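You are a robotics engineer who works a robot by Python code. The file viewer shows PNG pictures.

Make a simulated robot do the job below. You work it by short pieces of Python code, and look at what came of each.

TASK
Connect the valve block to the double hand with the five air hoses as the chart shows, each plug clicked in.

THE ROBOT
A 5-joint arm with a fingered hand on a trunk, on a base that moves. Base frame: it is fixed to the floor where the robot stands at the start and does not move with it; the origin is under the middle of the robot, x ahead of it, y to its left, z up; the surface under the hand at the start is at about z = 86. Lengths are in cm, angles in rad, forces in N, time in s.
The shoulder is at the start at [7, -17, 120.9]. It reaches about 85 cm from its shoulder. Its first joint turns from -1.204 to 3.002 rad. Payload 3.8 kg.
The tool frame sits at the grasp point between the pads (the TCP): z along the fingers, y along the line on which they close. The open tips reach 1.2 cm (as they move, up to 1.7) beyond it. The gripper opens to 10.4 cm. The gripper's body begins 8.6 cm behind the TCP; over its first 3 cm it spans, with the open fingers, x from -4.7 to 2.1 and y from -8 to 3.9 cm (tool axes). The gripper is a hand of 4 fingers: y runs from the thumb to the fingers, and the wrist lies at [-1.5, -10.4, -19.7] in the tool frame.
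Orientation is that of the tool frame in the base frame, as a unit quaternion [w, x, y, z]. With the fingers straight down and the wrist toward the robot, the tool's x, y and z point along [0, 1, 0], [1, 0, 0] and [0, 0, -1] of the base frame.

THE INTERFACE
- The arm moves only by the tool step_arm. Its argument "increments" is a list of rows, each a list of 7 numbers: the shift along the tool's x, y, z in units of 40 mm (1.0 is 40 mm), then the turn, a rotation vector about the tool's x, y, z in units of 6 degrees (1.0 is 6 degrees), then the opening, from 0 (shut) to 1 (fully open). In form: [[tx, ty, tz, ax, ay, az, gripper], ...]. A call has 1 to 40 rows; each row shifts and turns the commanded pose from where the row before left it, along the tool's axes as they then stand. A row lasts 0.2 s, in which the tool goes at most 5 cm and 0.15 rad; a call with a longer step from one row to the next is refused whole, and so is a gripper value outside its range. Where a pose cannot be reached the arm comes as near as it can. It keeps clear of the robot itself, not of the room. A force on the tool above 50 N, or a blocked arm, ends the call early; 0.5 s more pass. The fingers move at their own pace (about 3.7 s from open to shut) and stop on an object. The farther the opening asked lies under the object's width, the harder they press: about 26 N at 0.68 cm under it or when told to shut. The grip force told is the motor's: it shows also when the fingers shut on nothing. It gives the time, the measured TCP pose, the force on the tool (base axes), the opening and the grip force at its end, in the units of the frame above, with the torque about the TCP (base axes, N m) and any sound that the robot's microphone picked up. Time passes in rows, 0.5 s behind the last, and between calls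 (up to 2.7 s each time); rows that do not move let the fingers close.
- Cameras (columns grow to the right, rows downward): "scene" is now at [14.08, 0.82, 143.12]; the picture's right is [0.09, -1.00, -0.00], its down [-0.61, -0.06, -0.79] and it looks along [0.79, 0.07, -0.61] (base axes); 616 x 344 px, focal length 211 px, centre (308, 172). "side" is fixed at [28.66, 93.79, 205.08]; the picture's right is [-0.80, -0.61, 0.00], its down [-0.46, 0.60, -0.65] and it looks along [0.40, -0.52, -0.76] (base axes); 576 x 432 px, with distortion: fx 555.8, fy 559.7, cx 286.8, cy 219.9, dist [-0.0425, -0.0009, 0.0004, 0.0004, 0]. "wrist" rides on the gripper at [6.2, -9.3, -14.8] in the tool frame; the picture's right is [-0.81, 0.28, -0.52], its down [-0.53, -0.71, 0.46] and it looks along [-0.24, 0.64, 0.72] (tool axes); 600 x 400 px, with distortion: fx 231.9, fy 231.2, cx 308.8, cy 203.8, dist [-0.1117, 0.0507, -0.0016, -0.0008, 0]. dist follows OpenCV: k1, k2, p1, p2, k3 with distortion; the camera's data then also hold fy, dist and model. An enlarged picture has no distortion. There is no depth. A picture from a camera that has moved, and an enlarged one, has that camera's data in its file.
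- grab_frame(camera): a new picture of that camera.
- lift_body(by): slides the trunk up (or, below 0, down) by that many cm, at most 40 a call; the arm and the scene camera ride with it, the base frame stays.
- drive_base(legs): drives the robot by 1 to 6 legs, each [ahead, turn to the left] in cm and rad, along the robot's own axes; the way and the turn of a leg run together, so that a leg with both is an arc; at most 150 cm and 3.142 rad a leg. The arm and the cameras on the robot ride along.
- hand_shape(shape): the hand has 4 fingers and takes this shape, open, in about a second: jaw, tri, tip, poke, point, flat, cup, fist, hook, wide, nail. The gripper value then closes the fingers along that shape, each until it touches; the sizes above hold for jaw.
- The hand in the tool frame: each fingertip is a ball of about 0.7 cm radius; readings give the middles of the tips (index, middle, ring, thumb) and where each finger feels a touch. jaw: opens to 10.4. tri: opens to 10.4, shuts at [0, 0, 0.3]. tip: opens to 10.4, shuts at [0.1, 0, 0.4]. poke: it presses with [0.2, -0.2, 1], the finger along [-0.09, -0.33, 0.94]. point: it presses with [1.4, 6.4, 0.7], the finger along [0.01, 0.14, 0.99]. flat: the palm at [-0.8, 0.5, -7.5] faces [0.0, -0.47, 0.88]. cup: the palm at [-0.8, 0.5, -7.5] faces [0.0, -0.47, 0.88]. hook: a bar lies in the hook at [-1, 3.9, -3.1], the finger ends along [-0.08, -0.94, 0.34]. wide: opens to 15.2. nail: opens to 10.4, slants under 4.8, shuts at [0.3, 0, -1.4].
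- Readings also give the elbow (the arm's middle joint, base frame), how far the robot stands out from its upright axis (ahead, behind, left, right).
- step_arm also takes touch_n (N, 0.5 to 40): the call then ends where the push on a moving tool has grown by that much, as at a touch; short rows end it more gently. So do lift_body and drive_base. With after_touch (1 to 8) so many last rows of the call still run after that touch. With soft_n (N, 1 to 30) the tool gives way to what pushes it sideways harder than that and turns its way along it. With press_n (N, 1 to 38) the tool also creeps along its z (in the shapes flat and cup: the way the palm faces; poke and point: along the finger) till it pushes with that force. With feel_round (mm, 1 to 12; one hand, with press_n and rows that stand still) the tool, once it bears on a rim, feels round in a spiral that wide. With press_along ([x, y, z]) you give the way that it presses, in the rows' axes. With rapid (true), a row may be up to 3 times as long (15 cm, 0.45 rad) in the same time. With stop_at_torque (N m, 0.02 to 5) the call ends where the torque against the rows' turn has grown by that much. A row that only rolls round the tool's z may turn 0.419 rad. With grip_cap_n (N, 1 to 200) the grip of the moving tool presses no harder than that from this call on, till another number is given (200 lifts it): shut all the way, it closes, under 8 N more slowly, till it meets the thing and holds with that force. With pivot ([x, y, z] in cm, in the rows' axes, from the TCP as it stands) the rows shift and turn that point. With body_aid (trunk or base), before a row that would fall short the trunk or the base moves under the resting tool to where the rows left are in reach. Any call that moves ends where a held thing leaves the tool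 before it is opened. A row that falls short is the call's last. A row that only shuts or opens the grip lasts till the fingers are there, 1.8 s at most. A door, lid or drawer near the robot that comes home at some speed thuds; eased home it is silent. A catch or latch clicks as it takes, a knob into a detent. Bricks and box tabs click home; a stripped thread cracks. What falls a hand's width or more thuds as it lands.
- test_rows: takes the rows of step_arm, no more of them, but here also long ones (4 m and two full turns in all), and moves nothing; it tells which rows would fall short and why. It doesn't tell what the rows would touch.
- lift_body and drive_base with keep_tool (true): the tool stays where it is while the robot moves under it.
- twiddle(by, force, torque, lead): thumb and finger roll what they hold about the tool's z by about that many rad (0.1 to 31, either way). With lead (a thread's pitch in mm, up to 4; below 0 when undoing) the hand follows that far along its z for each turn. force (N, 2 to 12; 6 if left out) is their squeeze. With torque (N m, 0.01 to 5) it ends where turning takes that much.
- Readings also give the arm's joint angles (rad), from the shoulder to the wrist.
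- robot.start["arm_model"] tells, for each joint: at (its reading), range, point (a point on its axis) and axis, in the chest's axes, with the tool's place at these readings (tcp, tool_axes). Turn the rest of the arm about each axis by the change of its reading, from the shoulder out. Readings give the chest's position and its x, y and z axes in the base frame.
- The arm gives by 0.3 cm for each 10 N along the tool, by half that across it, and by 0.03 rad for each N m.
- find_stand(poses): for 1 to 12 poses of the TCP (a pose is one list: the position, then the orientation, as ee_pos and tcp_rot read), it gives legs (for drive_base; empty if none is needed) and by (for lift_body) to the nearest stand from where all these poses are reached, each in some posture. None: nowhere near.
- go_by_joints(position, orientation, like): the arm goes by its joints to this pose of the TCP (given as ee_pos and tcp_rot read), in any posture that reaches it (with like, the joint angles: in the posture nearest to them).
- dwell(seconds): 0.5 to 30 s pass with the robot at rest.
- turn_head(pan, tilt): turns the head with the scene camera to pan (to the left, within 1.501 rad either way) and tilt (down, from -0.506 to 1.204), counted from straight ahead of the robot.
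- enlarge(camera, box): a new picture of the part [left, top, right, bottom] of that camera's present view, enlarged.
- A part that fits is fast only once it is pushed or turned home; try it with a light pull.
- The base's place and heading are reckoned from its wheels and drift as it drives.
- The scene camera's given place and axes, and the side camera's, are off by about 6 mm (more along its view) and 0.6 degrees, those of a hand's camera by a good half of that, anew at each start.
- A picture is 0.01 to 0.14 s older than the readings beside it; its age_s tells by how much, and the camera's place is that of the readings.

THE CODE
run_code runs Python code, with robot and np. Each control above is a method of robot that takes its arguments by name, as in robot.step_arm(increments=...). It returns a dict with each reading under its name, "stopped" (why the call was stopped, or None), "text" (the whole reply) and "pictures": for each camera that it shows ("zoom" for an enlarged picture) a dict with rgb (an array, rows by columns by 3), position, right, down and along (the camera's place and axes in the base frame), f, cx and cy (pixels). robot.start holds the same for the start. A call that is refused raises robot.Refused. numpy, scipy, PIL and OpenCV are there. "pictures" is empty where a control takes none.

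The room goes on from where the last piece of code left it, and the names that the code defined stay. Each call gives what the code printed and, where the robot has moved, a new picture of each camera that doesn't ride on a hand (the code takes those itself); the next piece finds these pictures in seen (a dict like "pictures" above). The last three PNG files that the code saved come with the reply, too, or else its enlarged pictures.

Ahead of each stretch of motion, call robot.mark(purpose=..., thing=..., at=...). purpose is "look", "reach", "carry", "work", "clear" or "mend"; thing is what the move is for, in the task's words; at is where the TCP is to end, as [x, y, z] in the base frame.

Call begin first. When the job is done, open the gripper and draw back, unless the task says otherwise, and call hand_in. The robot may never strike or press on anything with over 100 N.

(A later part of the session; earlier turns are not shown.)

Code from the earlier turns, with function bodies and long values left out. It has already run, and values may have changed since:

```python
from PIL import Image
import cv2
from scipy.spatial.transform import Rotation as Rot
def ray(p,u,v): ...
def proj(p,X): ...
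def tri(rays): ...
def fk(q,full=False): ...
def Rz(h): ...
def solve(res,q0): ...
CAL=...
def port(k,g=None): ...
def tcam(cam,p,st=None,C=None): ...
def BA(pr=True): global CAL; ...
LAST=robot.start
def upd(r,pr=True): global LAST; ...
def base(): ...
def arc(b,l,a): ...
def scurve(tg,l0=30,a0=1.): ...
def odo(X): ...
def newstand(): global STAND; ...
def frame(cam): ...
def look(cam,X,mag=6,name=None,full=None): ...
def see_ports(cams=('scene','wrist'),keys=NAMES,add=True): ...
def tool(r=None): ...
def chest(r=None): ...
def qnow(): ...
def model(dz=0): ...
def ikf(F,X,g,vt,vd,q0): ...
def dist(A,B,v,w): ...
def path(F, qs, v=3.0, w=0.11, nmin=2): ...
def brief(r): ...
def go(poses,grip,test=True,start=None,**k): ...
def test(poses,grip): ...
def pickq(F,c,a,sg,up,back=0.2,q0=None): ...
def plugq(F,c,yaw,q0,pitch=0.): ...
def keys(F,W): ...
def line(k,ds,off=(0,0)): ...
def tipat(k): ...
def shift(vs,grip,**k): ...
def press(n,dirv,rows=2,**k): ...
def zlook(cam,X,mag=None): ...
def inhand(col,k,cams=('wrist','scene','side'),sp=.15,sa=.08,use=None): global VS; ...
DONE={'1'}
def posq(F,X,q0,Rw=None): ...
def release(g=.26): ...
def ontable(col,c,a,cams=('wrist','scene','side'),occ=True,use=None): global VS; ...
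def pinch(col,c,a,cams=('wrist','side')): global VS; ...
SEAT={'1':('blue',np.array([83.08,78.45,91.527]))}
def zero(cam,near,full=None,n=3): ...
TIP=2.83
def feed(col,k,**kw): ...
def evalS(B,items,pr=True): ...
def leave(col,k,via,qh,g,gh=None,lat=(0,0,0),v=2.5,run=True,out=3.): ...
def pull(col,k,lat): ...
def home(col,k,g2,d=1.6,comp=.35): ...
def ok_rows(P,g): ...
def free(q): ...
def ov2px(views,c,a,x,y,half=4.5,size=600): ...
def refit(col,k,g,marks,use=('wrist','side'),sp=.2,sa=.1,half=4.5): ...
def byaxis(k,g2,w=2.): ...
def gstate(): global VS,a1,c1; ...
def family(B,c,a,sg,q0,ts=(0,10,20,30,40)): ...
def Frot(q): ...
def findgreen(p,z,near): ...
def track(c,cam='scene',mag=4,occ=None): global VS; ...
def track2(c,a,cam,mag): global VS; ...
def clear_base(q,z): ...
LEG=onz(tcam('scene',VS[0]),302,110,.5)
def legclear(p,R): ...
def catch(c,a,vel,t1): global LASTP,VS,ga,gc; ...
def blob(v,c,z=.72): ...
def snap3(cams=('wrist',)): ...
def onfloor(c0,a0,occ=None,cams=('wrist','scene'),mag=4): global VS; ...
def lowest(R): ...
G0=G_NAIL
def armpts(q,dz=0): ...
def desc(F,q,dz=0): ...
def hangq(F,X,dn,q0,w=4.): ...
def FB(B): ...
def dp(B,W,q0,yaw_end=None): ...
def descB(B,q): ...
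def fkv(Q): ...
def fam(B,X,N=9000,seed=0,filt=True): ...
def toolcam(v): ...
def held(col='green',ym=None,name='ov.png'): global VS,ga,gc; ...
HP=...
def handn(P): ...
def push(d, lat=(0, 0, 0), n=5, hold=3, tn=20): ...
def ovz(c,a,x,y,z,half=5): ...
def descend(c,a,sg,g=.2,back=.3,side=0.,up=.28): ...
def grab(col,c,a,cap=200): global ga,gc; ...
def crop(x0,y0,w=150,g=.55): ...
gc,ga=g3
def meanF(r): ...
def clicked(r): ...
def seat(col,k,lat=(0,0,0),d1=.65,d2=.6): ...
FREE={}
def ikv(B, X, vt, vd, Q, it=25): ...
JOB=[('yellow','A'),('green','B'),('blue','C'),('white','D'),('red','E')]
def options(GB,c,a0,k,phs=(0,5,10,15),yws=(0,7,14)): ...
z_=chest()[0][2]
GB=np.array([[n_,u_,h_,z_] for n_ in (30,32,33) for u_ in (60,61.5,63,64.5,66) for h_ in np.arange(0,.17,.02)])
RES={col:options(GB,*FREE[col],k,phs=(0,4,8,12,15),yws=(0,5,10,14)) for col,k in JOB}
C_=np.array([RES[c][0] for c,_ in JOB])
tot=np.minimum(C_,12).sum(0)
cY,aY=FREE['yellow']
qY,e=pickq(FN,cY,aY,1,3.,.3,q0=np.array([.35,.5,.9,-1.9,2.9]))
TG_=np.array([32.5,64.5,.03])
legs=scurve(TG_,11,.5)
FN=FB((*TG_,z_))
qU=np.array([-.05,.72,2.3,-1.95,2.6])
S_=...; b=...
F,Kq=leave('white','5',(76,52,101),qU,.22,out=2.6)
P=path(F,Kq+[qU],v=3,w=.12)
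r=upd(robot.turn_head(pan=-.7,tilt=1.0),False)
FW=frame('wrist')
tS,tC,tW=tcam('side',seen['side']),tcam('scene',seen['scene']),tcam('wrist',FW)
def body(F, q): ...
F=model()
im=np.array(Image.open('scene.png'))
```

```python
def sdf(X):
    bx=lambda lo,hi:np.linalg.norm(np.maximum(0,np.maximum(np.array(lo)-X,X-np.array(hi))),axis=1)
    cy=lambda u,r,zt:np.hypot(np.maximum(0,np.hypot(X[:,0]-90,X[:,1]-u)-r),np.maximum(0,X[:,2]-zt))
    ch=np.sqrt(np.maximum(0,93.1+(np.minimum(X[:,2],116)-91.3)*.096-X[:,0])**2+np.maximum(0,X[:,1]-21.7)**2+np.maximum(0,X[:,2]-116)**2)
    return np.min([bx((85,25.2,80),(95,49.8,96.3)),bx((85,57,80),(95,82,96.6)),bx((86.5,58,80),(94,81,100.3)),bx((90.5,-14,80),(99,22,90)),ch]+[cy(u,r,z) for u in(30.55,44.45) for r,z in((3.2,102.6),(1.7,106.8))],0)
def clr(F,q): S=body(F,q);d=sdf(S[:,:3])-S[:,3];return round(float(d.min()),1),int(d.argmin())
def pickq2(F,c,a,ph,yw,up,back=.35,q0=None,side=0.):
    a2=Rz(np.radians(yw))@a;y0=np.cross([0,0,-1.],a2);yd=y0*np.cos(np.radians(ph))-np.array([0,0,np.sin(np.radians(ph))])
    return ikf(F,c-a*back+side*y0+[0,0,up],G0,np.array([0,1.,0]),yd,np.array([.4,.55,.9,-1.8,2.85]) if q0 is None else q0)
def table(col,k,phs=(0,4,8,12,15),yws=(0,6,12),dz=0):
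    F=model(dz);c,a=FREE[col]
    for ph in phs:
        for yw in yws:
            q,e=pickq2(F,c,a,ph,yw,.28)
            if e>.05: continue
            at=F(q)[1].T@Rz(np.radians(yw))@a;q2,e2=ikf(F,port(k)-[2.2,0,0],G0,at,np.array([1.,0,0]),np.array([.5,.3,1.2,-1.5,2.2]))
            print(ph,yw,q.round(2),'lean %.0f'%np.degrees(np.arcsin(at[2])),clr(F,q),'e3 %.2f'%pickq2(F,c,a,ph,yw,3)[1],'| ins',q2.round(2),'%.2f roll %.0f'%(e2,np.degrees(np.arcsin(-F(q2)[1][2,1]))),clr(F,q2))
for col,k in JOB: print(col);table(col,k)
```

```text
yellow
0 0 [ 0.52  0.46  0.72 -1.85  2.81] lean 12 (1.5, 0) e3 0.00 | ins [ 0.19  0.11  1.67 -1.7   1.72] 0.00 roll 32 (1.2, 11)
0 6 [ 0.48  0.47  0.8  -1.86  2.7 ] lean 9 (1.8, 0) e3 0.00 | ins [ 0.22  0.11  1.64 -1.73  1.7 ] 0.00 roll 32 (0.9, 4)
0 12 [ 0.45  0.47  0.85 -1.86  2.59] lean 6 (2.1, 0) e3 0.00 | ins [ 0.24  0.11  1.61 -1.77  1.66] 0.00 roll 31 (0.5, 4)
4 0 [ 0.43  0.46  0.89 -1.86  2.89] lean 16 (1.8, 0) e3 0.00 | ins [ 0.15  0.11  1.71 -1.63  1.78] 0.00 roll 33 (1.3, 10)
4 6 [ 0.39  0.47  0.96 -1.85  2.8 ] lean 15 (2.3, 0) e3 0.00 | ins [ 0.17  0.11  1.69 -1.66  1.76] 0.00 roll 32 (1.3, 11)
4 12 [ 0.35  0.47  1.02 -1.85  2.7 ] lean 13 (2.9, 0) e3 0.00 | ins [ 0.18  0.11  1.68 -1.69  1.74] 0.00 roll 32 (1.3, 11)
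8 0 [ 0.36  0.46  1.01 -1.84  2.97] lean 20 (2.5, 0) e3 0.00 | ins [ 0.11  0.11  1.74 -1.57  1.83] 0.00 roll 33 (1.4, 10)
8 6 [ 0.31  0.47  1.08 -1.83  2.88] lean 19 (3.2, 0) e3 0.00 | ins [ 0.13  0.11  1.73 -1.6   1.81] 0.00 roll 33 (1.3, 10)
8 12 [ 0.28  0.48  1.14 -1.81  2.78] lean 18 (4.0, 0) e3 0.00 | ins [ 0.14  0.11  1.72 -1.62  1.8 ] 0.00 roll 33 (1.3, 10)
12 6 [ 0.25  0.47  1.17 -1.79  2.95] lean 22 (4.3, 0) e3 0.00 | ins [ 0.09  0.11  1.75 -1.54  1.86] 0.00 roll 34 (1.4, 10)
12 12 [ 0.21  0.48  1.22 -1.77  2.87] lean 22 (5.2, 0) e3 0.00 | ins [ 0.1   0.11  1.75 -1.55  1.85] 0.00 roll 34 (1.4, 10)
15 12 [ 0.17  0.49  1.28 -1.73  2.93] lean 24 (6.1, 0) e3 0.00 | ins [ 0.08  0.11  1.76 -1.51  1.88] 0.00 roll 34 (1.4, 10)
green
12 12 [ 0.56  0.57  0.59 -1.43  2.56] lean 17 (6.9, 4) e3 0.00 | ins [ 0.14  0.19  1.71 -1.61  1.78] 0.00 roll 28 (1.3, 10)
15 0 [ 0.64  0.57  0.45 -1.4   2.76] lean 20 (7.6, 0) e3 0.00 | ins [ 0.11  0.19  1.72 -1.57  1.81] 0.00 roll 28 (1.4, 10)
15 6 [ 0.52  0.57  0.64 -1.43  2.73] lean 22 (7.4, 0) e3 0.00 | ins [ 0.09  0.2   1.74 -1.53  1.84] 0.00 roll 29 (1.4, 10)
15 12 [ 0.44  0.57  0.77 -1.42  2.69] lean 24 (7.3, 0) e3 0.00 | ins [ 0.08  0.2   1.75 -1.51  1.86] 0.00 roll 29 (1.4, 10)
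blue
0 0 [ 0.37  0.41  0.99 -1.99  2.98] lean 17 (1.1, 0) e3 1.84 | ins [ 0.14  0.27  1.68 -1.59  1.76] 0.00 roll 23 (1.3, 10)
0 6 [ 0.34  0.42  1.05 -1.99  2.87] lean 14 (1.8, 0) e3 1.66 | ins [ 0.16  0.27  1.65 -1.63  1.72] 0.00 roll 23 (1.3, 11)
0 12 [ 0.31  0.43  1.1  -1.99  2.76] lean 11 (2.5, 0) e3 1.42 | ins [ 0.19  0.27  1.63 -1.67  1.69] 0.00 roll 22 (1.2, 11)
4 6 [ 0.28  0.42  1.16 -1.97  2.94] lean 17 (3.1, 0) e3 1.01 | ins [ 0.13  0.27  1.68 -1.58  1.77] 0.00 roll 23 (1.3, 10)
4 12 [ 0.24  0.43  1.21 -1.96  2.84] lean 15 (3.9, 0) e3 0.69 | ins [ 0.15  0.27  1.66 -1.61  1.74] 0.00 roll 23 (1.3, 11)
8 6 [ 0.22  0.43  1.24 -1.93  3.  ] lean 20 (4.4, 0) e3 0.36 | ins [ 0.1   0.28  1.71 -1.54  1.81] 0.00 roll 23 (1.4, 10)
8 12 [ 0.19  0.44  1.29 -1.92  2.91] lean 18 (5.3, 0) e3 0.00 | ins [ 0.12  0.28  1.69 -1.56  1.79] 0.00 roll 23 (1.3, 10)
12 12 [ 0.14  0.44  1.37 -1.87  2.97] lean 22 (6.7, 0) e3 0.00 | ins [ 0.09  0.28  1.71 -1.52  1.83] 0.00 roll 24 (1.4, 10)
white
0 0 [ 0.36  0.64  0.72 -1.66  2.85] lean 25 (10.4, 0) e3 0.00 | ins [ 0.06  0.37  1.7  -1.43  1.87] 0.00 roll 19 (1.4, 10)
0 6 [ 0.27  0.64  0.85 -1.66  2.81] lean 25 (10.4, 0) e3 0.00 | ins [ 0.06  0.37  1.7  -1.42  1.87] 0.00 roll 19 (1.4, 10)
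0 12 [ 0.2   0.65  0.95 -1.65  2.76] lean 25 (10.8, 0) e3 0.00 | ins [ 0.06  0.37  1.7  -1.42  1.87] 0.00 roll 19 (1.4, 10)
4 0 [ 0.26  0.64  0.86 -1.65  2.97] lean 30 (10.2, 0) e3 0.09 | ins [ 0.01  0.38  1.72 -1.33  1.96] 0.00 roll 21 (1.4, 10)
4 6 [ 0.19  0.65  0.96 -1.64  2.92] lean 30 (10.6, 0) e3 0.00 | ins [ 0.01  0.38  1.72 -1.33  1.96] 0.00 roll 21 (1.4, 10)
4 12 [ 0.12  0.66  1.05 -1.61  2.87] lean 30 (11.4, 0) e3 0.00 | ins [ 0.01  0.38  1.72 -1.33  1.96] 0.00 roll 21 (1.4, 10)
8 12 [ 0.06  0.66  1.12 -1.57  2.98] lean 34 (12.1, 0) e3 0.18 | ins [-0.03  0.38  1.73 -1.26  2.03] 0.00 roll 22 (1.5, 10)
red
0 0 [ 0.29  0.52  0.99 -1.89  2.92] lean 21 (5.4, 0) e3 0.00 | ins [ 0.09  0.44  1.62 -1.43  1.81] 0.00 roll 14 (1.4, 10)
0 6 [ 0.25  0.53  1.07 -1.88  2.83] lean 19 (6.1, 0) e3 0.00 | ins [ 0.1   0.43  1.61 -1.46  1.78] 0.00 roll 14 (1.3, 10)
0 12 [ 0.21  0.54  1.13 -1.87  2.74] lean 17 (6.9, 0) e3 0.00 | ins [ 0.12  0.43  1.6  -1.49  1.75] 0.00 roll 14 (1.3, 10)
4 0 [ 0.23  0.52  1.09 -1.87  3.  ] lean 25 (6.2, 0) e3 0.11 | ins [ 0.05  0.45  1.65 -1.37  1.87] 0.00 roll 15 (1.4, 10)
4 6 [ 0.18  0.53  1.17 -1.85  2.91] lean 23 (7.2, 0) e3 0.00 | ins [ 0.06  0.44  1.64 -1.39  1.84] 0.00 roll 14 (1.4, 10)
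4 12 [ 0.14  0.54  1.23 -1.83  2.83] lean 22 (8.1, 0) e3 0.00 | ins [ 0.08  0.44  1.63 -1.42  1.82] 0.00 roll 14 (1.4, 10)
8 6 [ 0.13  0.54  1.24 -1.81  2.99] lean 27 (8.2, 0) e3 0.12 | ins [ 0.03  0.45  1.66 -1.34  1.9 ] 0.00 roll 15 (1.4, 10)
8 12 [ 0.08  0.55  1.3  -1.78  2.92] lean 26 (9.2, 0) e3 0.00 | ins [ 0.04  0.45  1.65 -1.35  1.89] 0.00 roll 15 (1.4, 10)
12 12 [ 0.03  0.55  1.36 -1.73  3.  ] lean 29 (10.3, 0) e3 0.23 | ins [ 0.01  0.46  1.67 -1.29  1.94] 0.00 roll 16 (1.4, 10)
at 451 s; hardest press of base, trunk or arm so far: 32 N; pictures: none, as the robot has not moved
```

```python
def pathq(F,qs,v=2.5,w=.11):
    P=path(F,qs,v,w);q=qnow();cs=[]
    for p_,R_ in P:
        q,_=solve(lambda q:np.r_[F(q)[0]-p_,15*Rot.from_matrix(F(q)[1]@R_.T).as_rotvec()],q);cs.append(clr(F,q))
    print('rows',len(P),'min clearance',min(cs),'lowest',round(min((x[0]+HP@x[1].T)[:,2].min() for x in P),1));return P,min(cs)[0]
F=model();PH,YW=8,3;qh,e=pickq2(F,cY,aY,PH,YW,3.,.25);qv=posq(F,cY+[-2.5,1,11],qh*.7+qnow()*.3,F(qh*.7+qnow()*.3)[1])
P,c_=pathq(F,[qv,qh]);assert c_>2 and ok_rows(P,.19)
robot.mark(purpose='reach',thing='yellow air hose, free plug',at=odo(cY))
r=go(P,.19)
cY,aY=ontable('yellow',cY,aY,cams=('wrist','scene'))
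```

```text
rows 13 min clearance (3.9, 0) lowest 89.7
every row is in reach
t 453.9 pinch [73.646 18.19  89.646] F [-0.558  0.169  0.   ] gap 1.98 grip 0.0 stopped None
   fingertips: [[0.11, 1.69, -1.29], [-0.9, -0.39, -4.71], [-2.53, -0.69, -5.68], [0.17, -1.83, -1.54]] | joint angles: [0.312, 0.487, 0.0, 1.159, 0.0, -1.925, 2.936] | joints allow a turn about the tool's z of: [0.0, 0.0] | hardest press of base, trunk or arm so far: 32 N
   rows 13 err [ 0.049  0.083 -0.048] [-0.004 -0.    -0.003]
  zero wrist [0. 0. 0.]
  zero scene [ 0.004  0.029 -0.013]
yellow c [73.446 17.89  86.698] a [ 0.103 -0.995 -0.   ] r,L 0.726 2.330 [('wrist', 23, 0.005), ('scene', 0, None)]
at 454 s; hardest press of base, trunk or arm so far: 32 N; pictures: scene, side, ov.png
```

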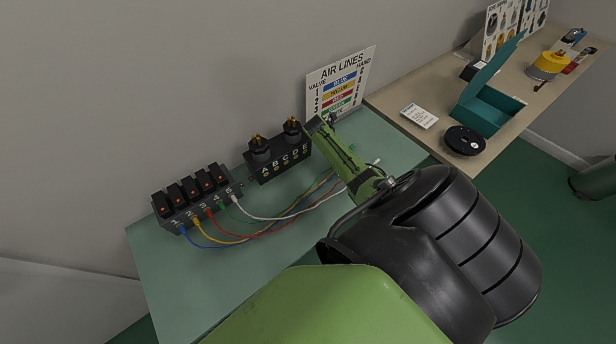

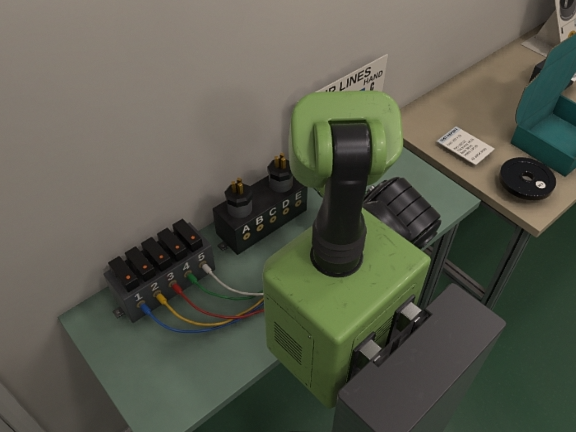

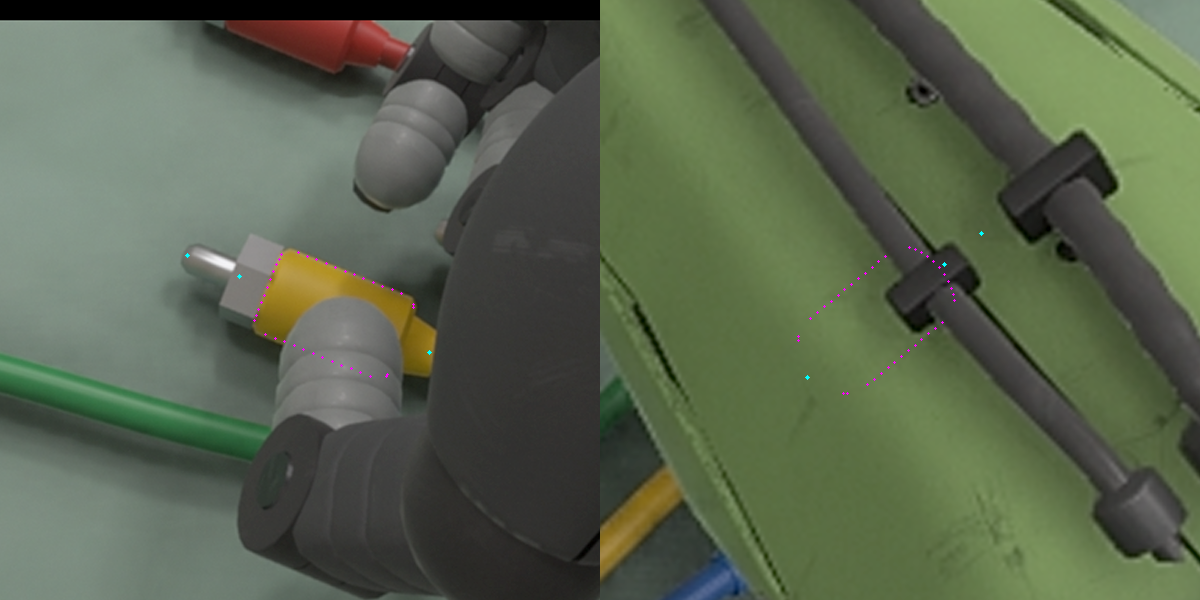

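```python
def descend2(c,a,ph,yw,g=.19,back=.3,side=0.,up=.32):
    F=model();p,R=tool();h0=(p+R@G0)[2]-c[2];q=qnow();P=[]
    for h in (3.5,3,2.5,2.0,1.5,1.05,0.7,0.48,up):
        if h<h0-.25: q,e=pickq2(F,c,a,ph,yw,h,back,q,side);P.append(F(q))
    print('ik',q,e,clr(F,q));assert e<.15 and clr(F,q)[0]>1.2 and ok_rows(P,g);r=go(P,g,touch_n=2.5)
    p,R=tool();d_=c-(p+R@G0);print('plug from pinch',d_@a,d_@R[:,1],d_[2]);return d_
cY=np.array([73.5,17.88,86.69]);d_=descend2(cY,aY,PH,YW,back=.25,side=.03)
if d_[2]>-.6: grab('yellow',cY,Rz(np.radians(YW))@aY)
```

```text
ik [ 0.323  0.47   1.059 -1.833  2.919] 4.394237777751712e-07 (3.0, 0)
every row is in reach
t 455.9 pinch [73.439 18.177 87.486] F [ 0.728 -0.023  1.   ] gap 1.97 grip 0.2 stopped stopped in row 7: the force on the tool changed by as much as was asked; the commanded pose now lies on the row's line, as far along as the tool got
   fingertips: [[0.11, 1.69, -1.29], [-0.9, -0.39, -4.71], [-2.44, -0.73, -5.46], [0.17, -1.83, -1.54]] | touch: [-, -, [-3.17, 1.88, -2.85], -] | joint angles: [0.321, 0.471, 0.0, 1.073, 0.0, -1.848, 2.915] | joints allow a turn about the tool's z of: [0.0, 0.0] | hardest press of base, trunk or arm so far: 32 N | stopped in row 7: the force on the tool changed by as much as was asked; the commanded pose now lies on the row's line, as far along as the tool got
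   rows 7 err [-0.012  0.057  0.474] [0.002 0.005 0.002]
plug from pinch 0.30213400902612836 0.09377575058431592 -0.795550230289436
at 456 s; hardest press of base, trunk or arm so far: 32 N; pictures: scene, side
```

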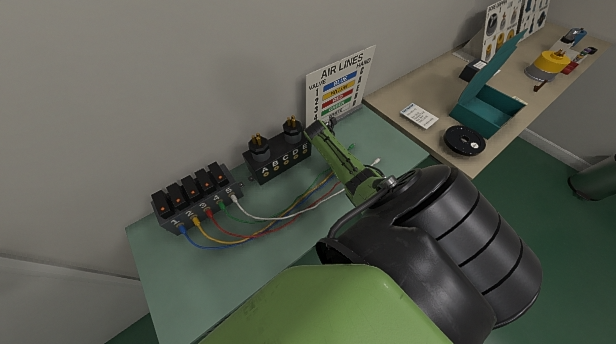

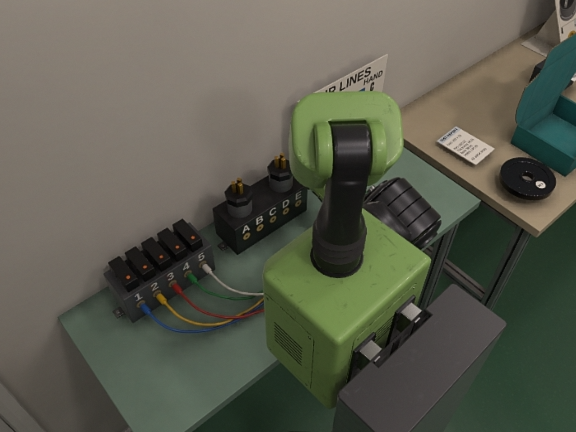

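```python
F=model();q=qnow();P=[]
for ph,yw,h in ((6.5,5.5,.8),(5,8,.68),(3.5,10,.5),(3.5,10,.38),(3.5,10,.28)):
    q,e=pickq2(F,cY,aY,ph,yw,h,.25,q,.03);P.append(F(q));print(q,e,clr(F,q),(P[-1][0]+P[-1][1]@[-3.17,1.88,-2.85]))
PH,YW=3.5,10;assert ok_rows(P,.19);r=go(P,.19,touch_n=3)
p,R=tool();d_=cY-(p+R@G0);print(d_)
if d_[2]>-.52: grab('yellow',cY,Rz(np.radians(YW))@aY)
```

```text
[ 0.325  0.474  1.066 -1.851  2.853] 4.423607124168952e-07 (3.1, 0) [70.812 21.302 87.555]
[ 0.337  0.476  1.044 -1.853  2.781] 4.446992897571492e-07 (3.0, 0) [70.669 21.165 87.637]
[ 0.357  0.476  1.006 -1.854  2.713] 4.464330928569899e-07 (2.8, 0) [70.569 21.043 87.671]
[ 0.359  0.475  1.    -1.85   2.713] 4.464330919843559e-07 (2.8, 0) [70.569 21.041 87.557]
[ 0.36   0.474  0.994 -1.846  2.712] 4.464330952466814e-07 (2.8, 0) [70.569 21.041 87.462]
every row is in reach
t 457.6 pinch [73.354 17.995 86.877] F [-0.63  -0.364  1.8  ] gap 1.98 grip 0.1 stopped None
   fingertips: [[0.11, 1.69, -1.29], [-0.9, -0.39, -4.71], [-2.44, -0.73, -5.46], [0.17, -1.83, -1.54]] | joint angles: [0.356, 0.476, 0.0, 1.0, 0.0, -1.84, 2.717] | joints allow a turn about the tool's z of: [0.0, 0.0] | hardest press of base, trunk or arm so far: 32 N
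   rows 5 err [-0.079 -0.134 -0.092] [-0.006 -0.008  0.004]
[ 0.146 -0.115 -0.187]
t 459.1 pinch [73.344 17.993 86.857] F [ 0.97  -0.169  1.4  ] gap 0.78 grip 26.3 stopped None
   mean force: [0.66, -0.13, 1.74] | fingertips: [[0.26, 1.0, -1.32], [-0.81, -0.43, -5.5], [-2.51, -0.69, -6.35], [0.21, -1.11, -1.63]] | touch: [[0.34, 0.71, -1.25], -, -, [0.19, -0.74, -1.4]] | joint angles: [0.356, 0.476, 0.0, 1.0, 0.0, -1.841, 2.717] | joints allow a turn about the tool's z of: [0.0, 0.0] | hardest press of base, trunk or arm so far: 32 N
held [ 0.483 -0.033 -1.255] [ 0.979 -0.003  0.205] lean 12 ahead 0.29 out 0.16
at 459 s; hardest press of base, trunk or arm so far: 32 N; pictures: scene, side, ov.png
```

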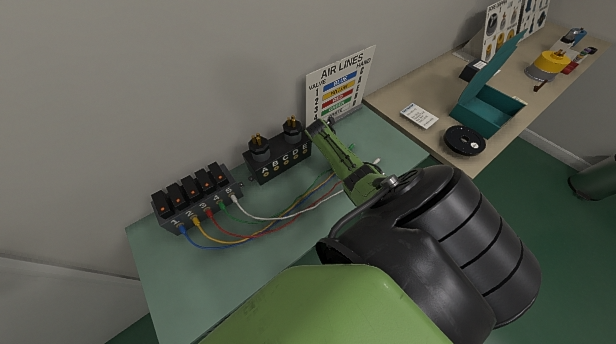

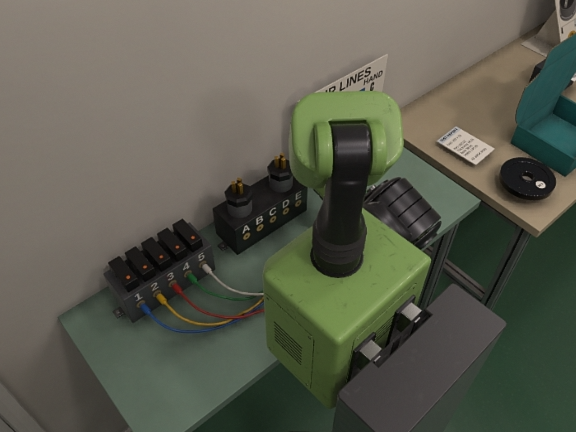

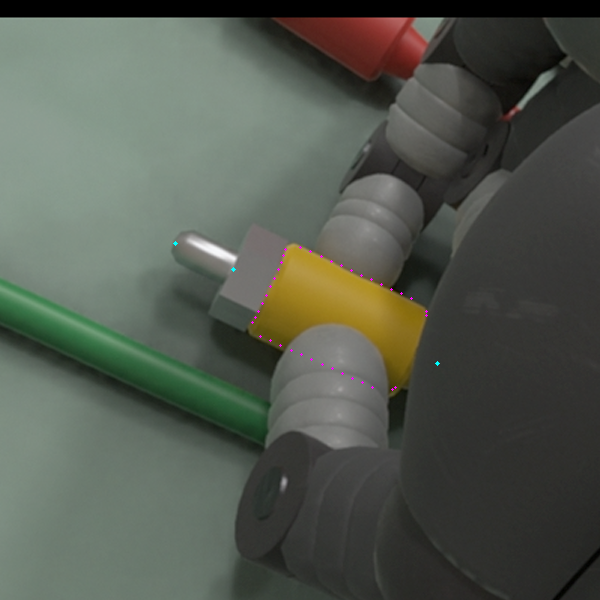

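```python
robot.mark(purpose='carry',thing='yellow air hose plug to hand port A',at=odo(port('A')-[4.3,0,0]))
F=model();p,R=tool();c=p+R@gc
Ks=[posq(F,p+R@G0+[0,0,2.2],qnow())]+keys(F,[((73,23,95),-45),((74,35,97.5),-15),((77.3,44.8,94),2),(port('A')-[TIP+1.3,0,0],0)])
P,c_=pathq(F,Ks,v=2.,w=.1);assert c_>1.5 and ok_rows(P,0.)
r=go(P,0.);held('yellow',name='ov0.png');g2=inhand('yellow','A')
```

```text
IK miss 0.7648875083893817 [ 0.076  0.526  1.714 -2.007  2.38 ]
[ 0.076  0.526  1.714 -2.007  2.38 ] roll 8
[ 0.002  0.376  2.055 -2.003  1.991] roll 18
[ 0.045  0.159  1.941 -1.824  1.706] roll 29
[ 0.131  0.112  1.752 -1.724  1.733] roll 32
rows 24 min clearance (2.9, 4) lowest 87.7
every row is in reach
t 464.8 pinch [80.708 46.477 91.93 ] F [-0.46  -0.631 -1.1  ] gap 0.78 grip 26.6 stopped None
   fingertips: [[0.29, 1.07, -1.31], [-0.84, -0.35, -5.88], [-2.53, -0.45, -6.44], [0.21, -1.11, -1.63]] | touch: [[0.31, 0.79, -1.21], -, -, [0.24, -0.71, -1.41]] | joint angles: [0.134, 0.112, 0.0, 1.756, 0.0, -1.735, 1.733] | joints allow a turn about the tool's z of: [0.0, -0.175] | hardest press of base, trunk or arm so far: 32 N
   rows 24 err [0.152 0.028 0.288] [ 0.001  0.004 -0.002]
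held [ 0.38   0.007 -1.133] [ 0.969 -0.013  0.247] lean 14 ahead 0.21 out 0.29
  zero wrist [0. 0. 0.]
  zero scene [-0.002  0.028 -0.018]
  zero side [ 0.008  0.023 -0.013]
yellow c [80.837 46.586 91.746] a [ 0.999  0.028 -0.025] r,L 0.725 2.330 [('wrist', 25, 0.004), ('scene', 14, 0.015), ('side', 14, 0.01)]
in tool [ 0.283 -0.047 -1.215] [ 0.971 -0.017  0.239] was [ 0.38   0.007 -1.133] [ 0.969 -0.013  0.247] 
 tip-port [-1.335  0.161  0.156]
at 467 s; hardest press of base, trunk or arm so far: 32 N; pictures: scene, side, ov0.png, ov.png
```

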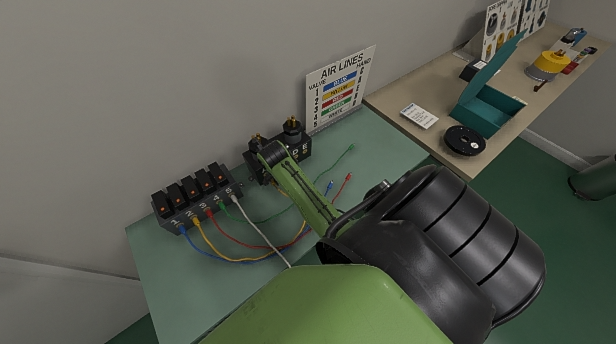

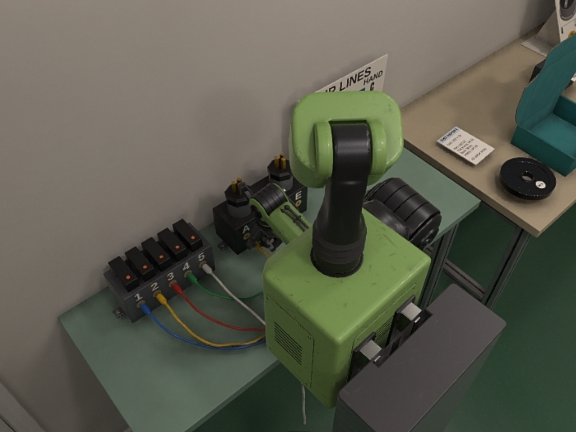

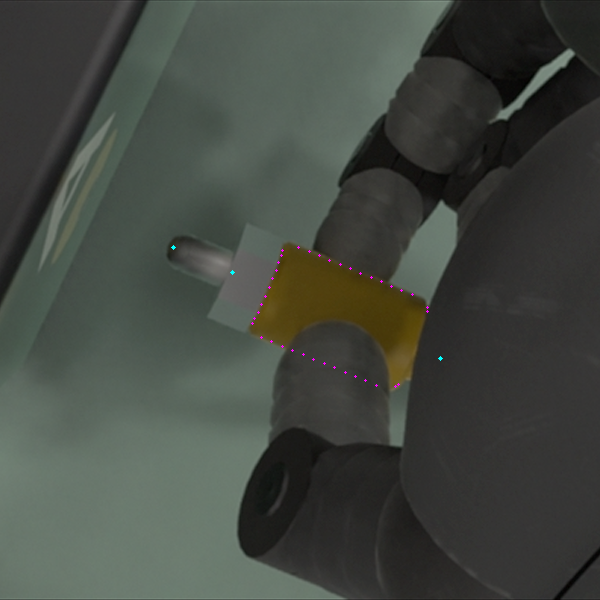

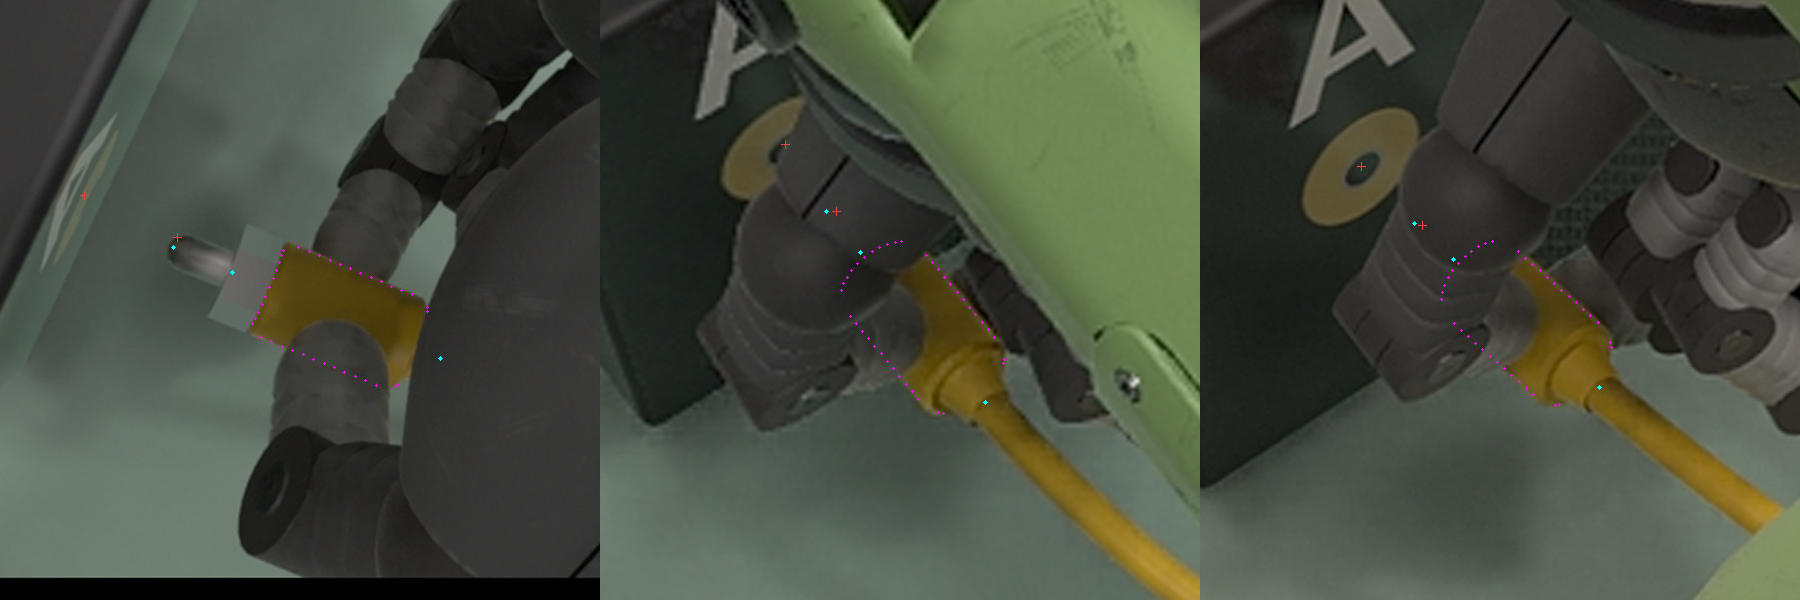

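```python
gc,ga=g2
F=model();print(clr(F,plugq(F,port('A')-[1.4,0,0],0,qnow())))
g2=feed('yellow','A')
```

```text
(0.6, 10)
t 470.0 pinch [82.462 46.535 91.571] F [-1.455  0.047 -0.5  ] gap 0.72 grip 25.4 stopped stopped in row 10: the force on the tool changed by as much as was asked; the commanded pose now lies on the row's line, as far along as the tool got
   fingertips: [[0.29, 1.07, -1.31], [-0.84, -0.35, -5.88], [-2.53, -0.45, -6.44], [0.21, -1.11, -1.63]] | touch: [[0.42, 0.63, -1.18], -, -, [0.36, -0.67, -1.24]] | joint angles: [0.166, 0.11, 0.0, 1.696, 0.0, -1.684, 1.761] | joints allow a turn about the tool's z of: [0.0, -0.349] | hardest press of base, trunk or arm so far: 32 N | stopped in row 10: the force on the tool changed by as much as was asked; the commanded pose now lies on the row's line, as far along as the tool got
   rows 11 err [-0.419  0.136 -0.128] [-0.002 -0.003  0.001]
tip by arm [ 0.429  0.14  -0.119]
  zero wrist [0. 0. 0.]
  zero scene [-0.004  0.019 -0.014]
  zero side [0.006 0.004 0.001]
yellow c [82.57  46.602 91.421] a [ 0.999 -0.012 -0.047] r,L 0.725 2.330 [('wrist', 25, 0.004), ('scene', 14, 0.047), ('side', 13, 0.031)]
in tool [ 0.265 -0.029 -1.266] [0.962 0.02  0.272] was [ 0.283 -0.047 -1.215] [ 0.971 -0.017  0.239] 
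 tip-port [ 0.396  0.065 -0.229]
at 472 s; hardest press of base, trunk or arm so far: 32 N; pictures: scene, side, ov.png
```

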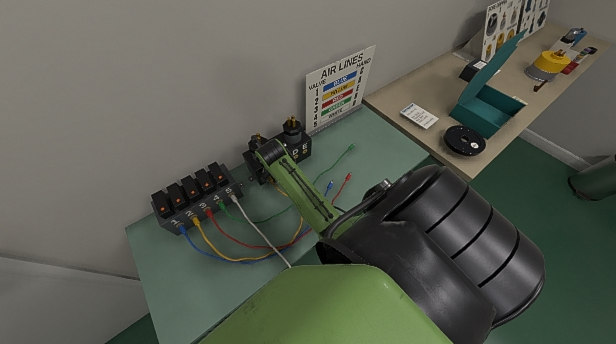

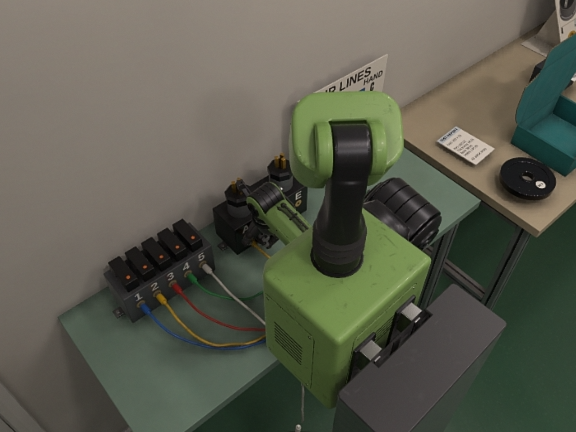

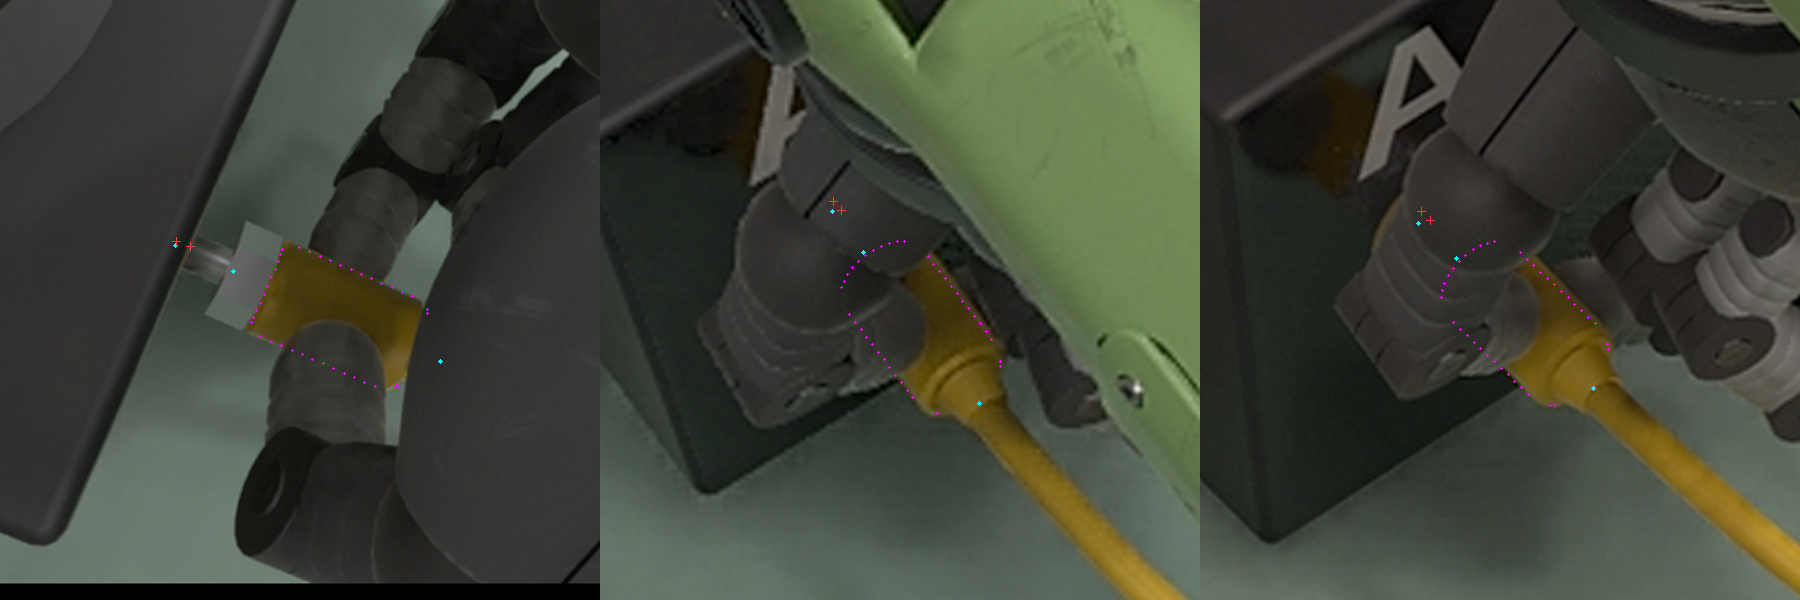

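```python
def pull(col,k,back=.45):
    robot.mark(purpose='work',thing=f'light pull on {col} plug in port {k}',at=LAST['ee_pos'])
    p,R=tool();d=[float(v) for v in R.T@np.array([-back,0,0])/4/2]
    r=upd(robot.step_arm(increments=[d+[0,0,0,0.]]*2+[[0,0,0,0,0,0,0.]]*5,press_n=4,press_along=[float(v) for v in R.T@[-1,0,0]]),False);brief(r);print('   pull',meanF(r))
def seat(col,k,lat=(0,0,0),d1=.6,d2=.6):
    r=push(d1,np.array(lat),hold=2);f=meanF(r)
    if not clicked(r):
        if np.hypot(*f[1:])>3.5 or r['stopped']: print('look first');return False
        r=push(d2,np.r_[0,f[1:]*.015],hold=2)
    if not clicked(r): print('no snap');return False
    pull(col,k,0.);return True
ok=seat('yellow','A',(0,-.04,0),d1=.55)
g2=inhand('yellow','A',sp=.3,use=('scene','side'))
```

```text
t 476.2 pinch [82.581 46.42  91.473] F [-7.084  1.933  0.3  ] gap 0.72 grip 25.7 stopped None
   mean force: [-7.3, 3.51, 0.64] | fingertips: [[0.29, 1.07, -1.31], [-0.84, -0.35, -5.88], [-2.54, -0.45, -6.69], [0.14, -1.17, -1.63]] | touch: [[0.32, 0.73, -1.15], -, -, [0.35, -0.83, -1.37]] | joint angles: [0.175, 0.11, 0.0, 1.682, 0.0, -1.682, 1.759] | joints allow a turn about the tool's z of: [0.0, -0.349] | hardest press of base, trunk or arm so far: 32 N
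   rows 7 err [-0.438 -0.076 -0.1  ] [-0.001  0.003  0.003]
   meanF table [-7.935  1.626  0.64 ] tool [-7.808 -1.612 -1.567]
t 477.9 pinch [83.132 46.425 91.572] F [-10.308  -0.011   0.2  ] gap 0.73 grip 25.8 stopped None
   mean force: [-10.07, 3.54, 1.37] | fingertips: [[0.29, 1.07, -1.31], [-0.84, -0.35, -5.88], [-2.54, -0.45, -6.69], [0.14, -1.17, -1.63]] | touch: [[0.13, 0.66, -1.16], -, -, [0.29, -0.91, -1.23]] | joint angles: [0.194, 0.11, 0.0, 1.656, 0.0, -1.676, 1.759] | joints allow a turn about the tool's z of: [0.0, -0.349] | heard: snap | hardest press of base, trunk or arm so far: 32 N
   rows 7 err [-0.045 -0.02   0.09 ] [-0.    -0.001 -0.003]
   meanF table [-10.629   0.98    1.37 ] tool [-10.191  -1.4    -3.163]
t 479.5 pinch [82.81  46.507 91.65 ] F [3.492 0.877 0.8  ] gap 0.69 grip 26.1 stopped None
   mean force: [2.29, 0.14, 0.25] | fingertips: [[0.35, 1.02, -1.31], [-0.84, -0.35, -5.88], [-2.54, -0.45, -6.69], [0.35, -1.39, -1.67]] | touch: [[0.31, 0.58, -1.16], -, -, [0.43, -0.83, -1.18]] | joint angles: [0.178, 0.108, 0.0, 1.684, 0.0, -1.681, 1.758] | joints allow a turn about the tool's z of: [0.0, -0.349] | hardest press of base, trunk or arm so far: 32 N
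   pull [2.187 0.694 0.25 ]
  zero wrist [0. 0. 0.]
  zero scene [ 0.014  0.06  -0.027]
  zero side [0.007 0.004 0.   ]
yellow c [83.127 46.71  91.526] a [ 1.     0.012 -0.003] r,L 0.726 2.330 [('scene', 14, 0.026), ('side', 13, 0.029)]
in tool [ 0.455 -0.16  -1.167] [ 0.968 -0.021  0.249] was [ 0.283 -0.047 -1.215] [ 0.971 -0.017  0.239] 
 tip-port [ 0.956  0.241 -0.002]
at 481 s; hardest press of base, trunk or arm so far: 32 N; pictures: scene, side, ov.png
```

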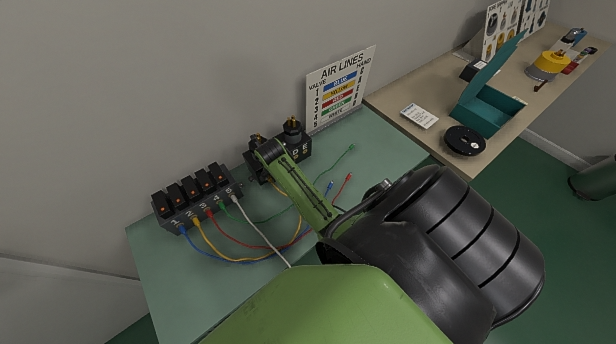

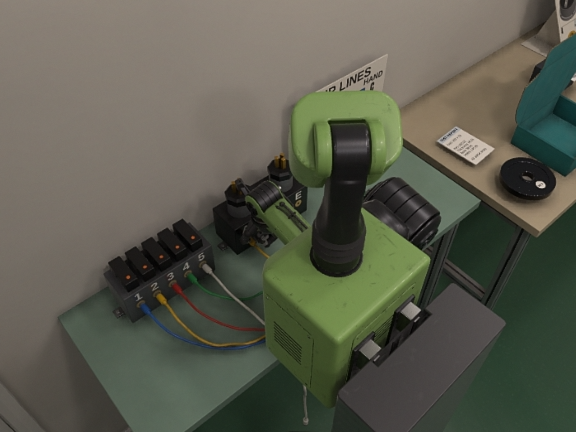

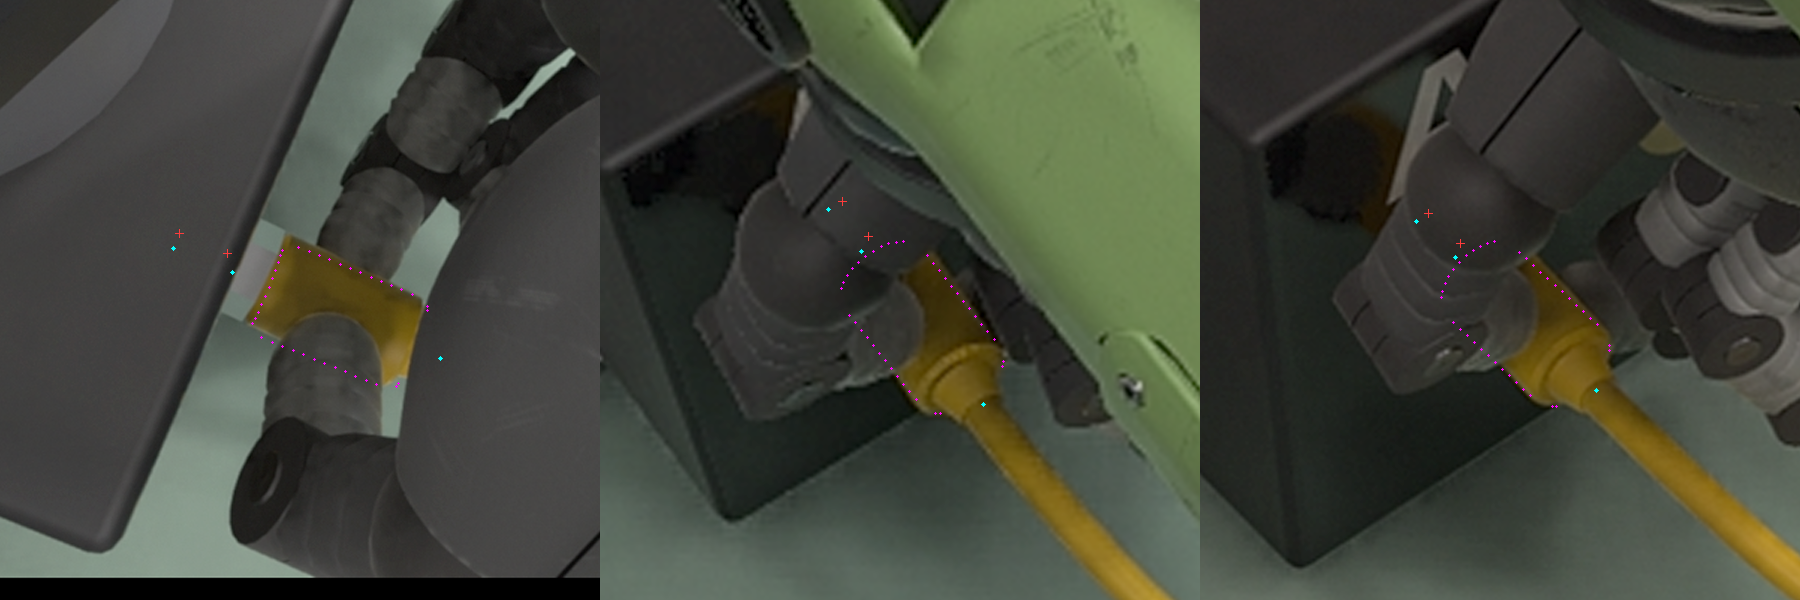

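```python
DONE.add('A');SEAT['A']=('yellow',np.array([83.1,port('A')[1]+.05,91.52]))
def topview(name='top.png',cam='scene',n0=48,n1=92,u0=-8,u1=90,s=14,z=86.25):
    full=frame(cam);tc=tcam(cam,full);uu,nn=np.meshgrid(np.arange(u1,u0,-1/s),np.arange(n1,n0,-1/s));X=np.c_[nn.ravel(),uu.ravel(),np.full(nn.size,z)];out=np.zeros(nn.shape+(3,),'uint8')
    for uc,mg in [((u0+u1)/2,1.3)]+[(u,3.6) for u in np.linspace(u0+15,u1-15,3)]:
        v=look(cam,[68,uc,z],mg,full=full);uv=proj(tcam(cam,v),X).reshape(nn.shape+(2,)).astype('float32')-.5;im=np.asarray(v['rgb']).astype('uint8')
        m=(uv[...,0]>0)&(uv[...,1]>0)&(uv[...,0]<im.shape[1]-1)&(uv[...,1]<im.shape[0]-1);out[m]=cv2.remap(im,uv[...,0],uv[...,1],cv2.INTER_LINEAR)[m]
    out=(255*(out/255.)**.8).astype('uint8')
    for u in range(int(np.ceil(u0/10)*10),u1,10): x=int((u1-u)*s);cv2.line(out,(x,0),(x,out.shape[0]),(150,150,190),1);cv2.putText(out,str(u),(x+2,14),0,.5,(255,255,255),1)
    for n in range(int(np.ceil(n0/10)*10),n1,10): y=int((n1-n)*s);cv2.line(out,(0,y),(out.shape[1],y),(150,150,190),1);cv2.putText(out,str(n),(2,y-2),0,.5,(255,255,255),1)
    Image.fromarray(out).save(name)
topview();snap3()
```

```text
at 481 s; hardest press of base, trunk or arm so far: 32 N; pictures: top.png, wrist.png
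```

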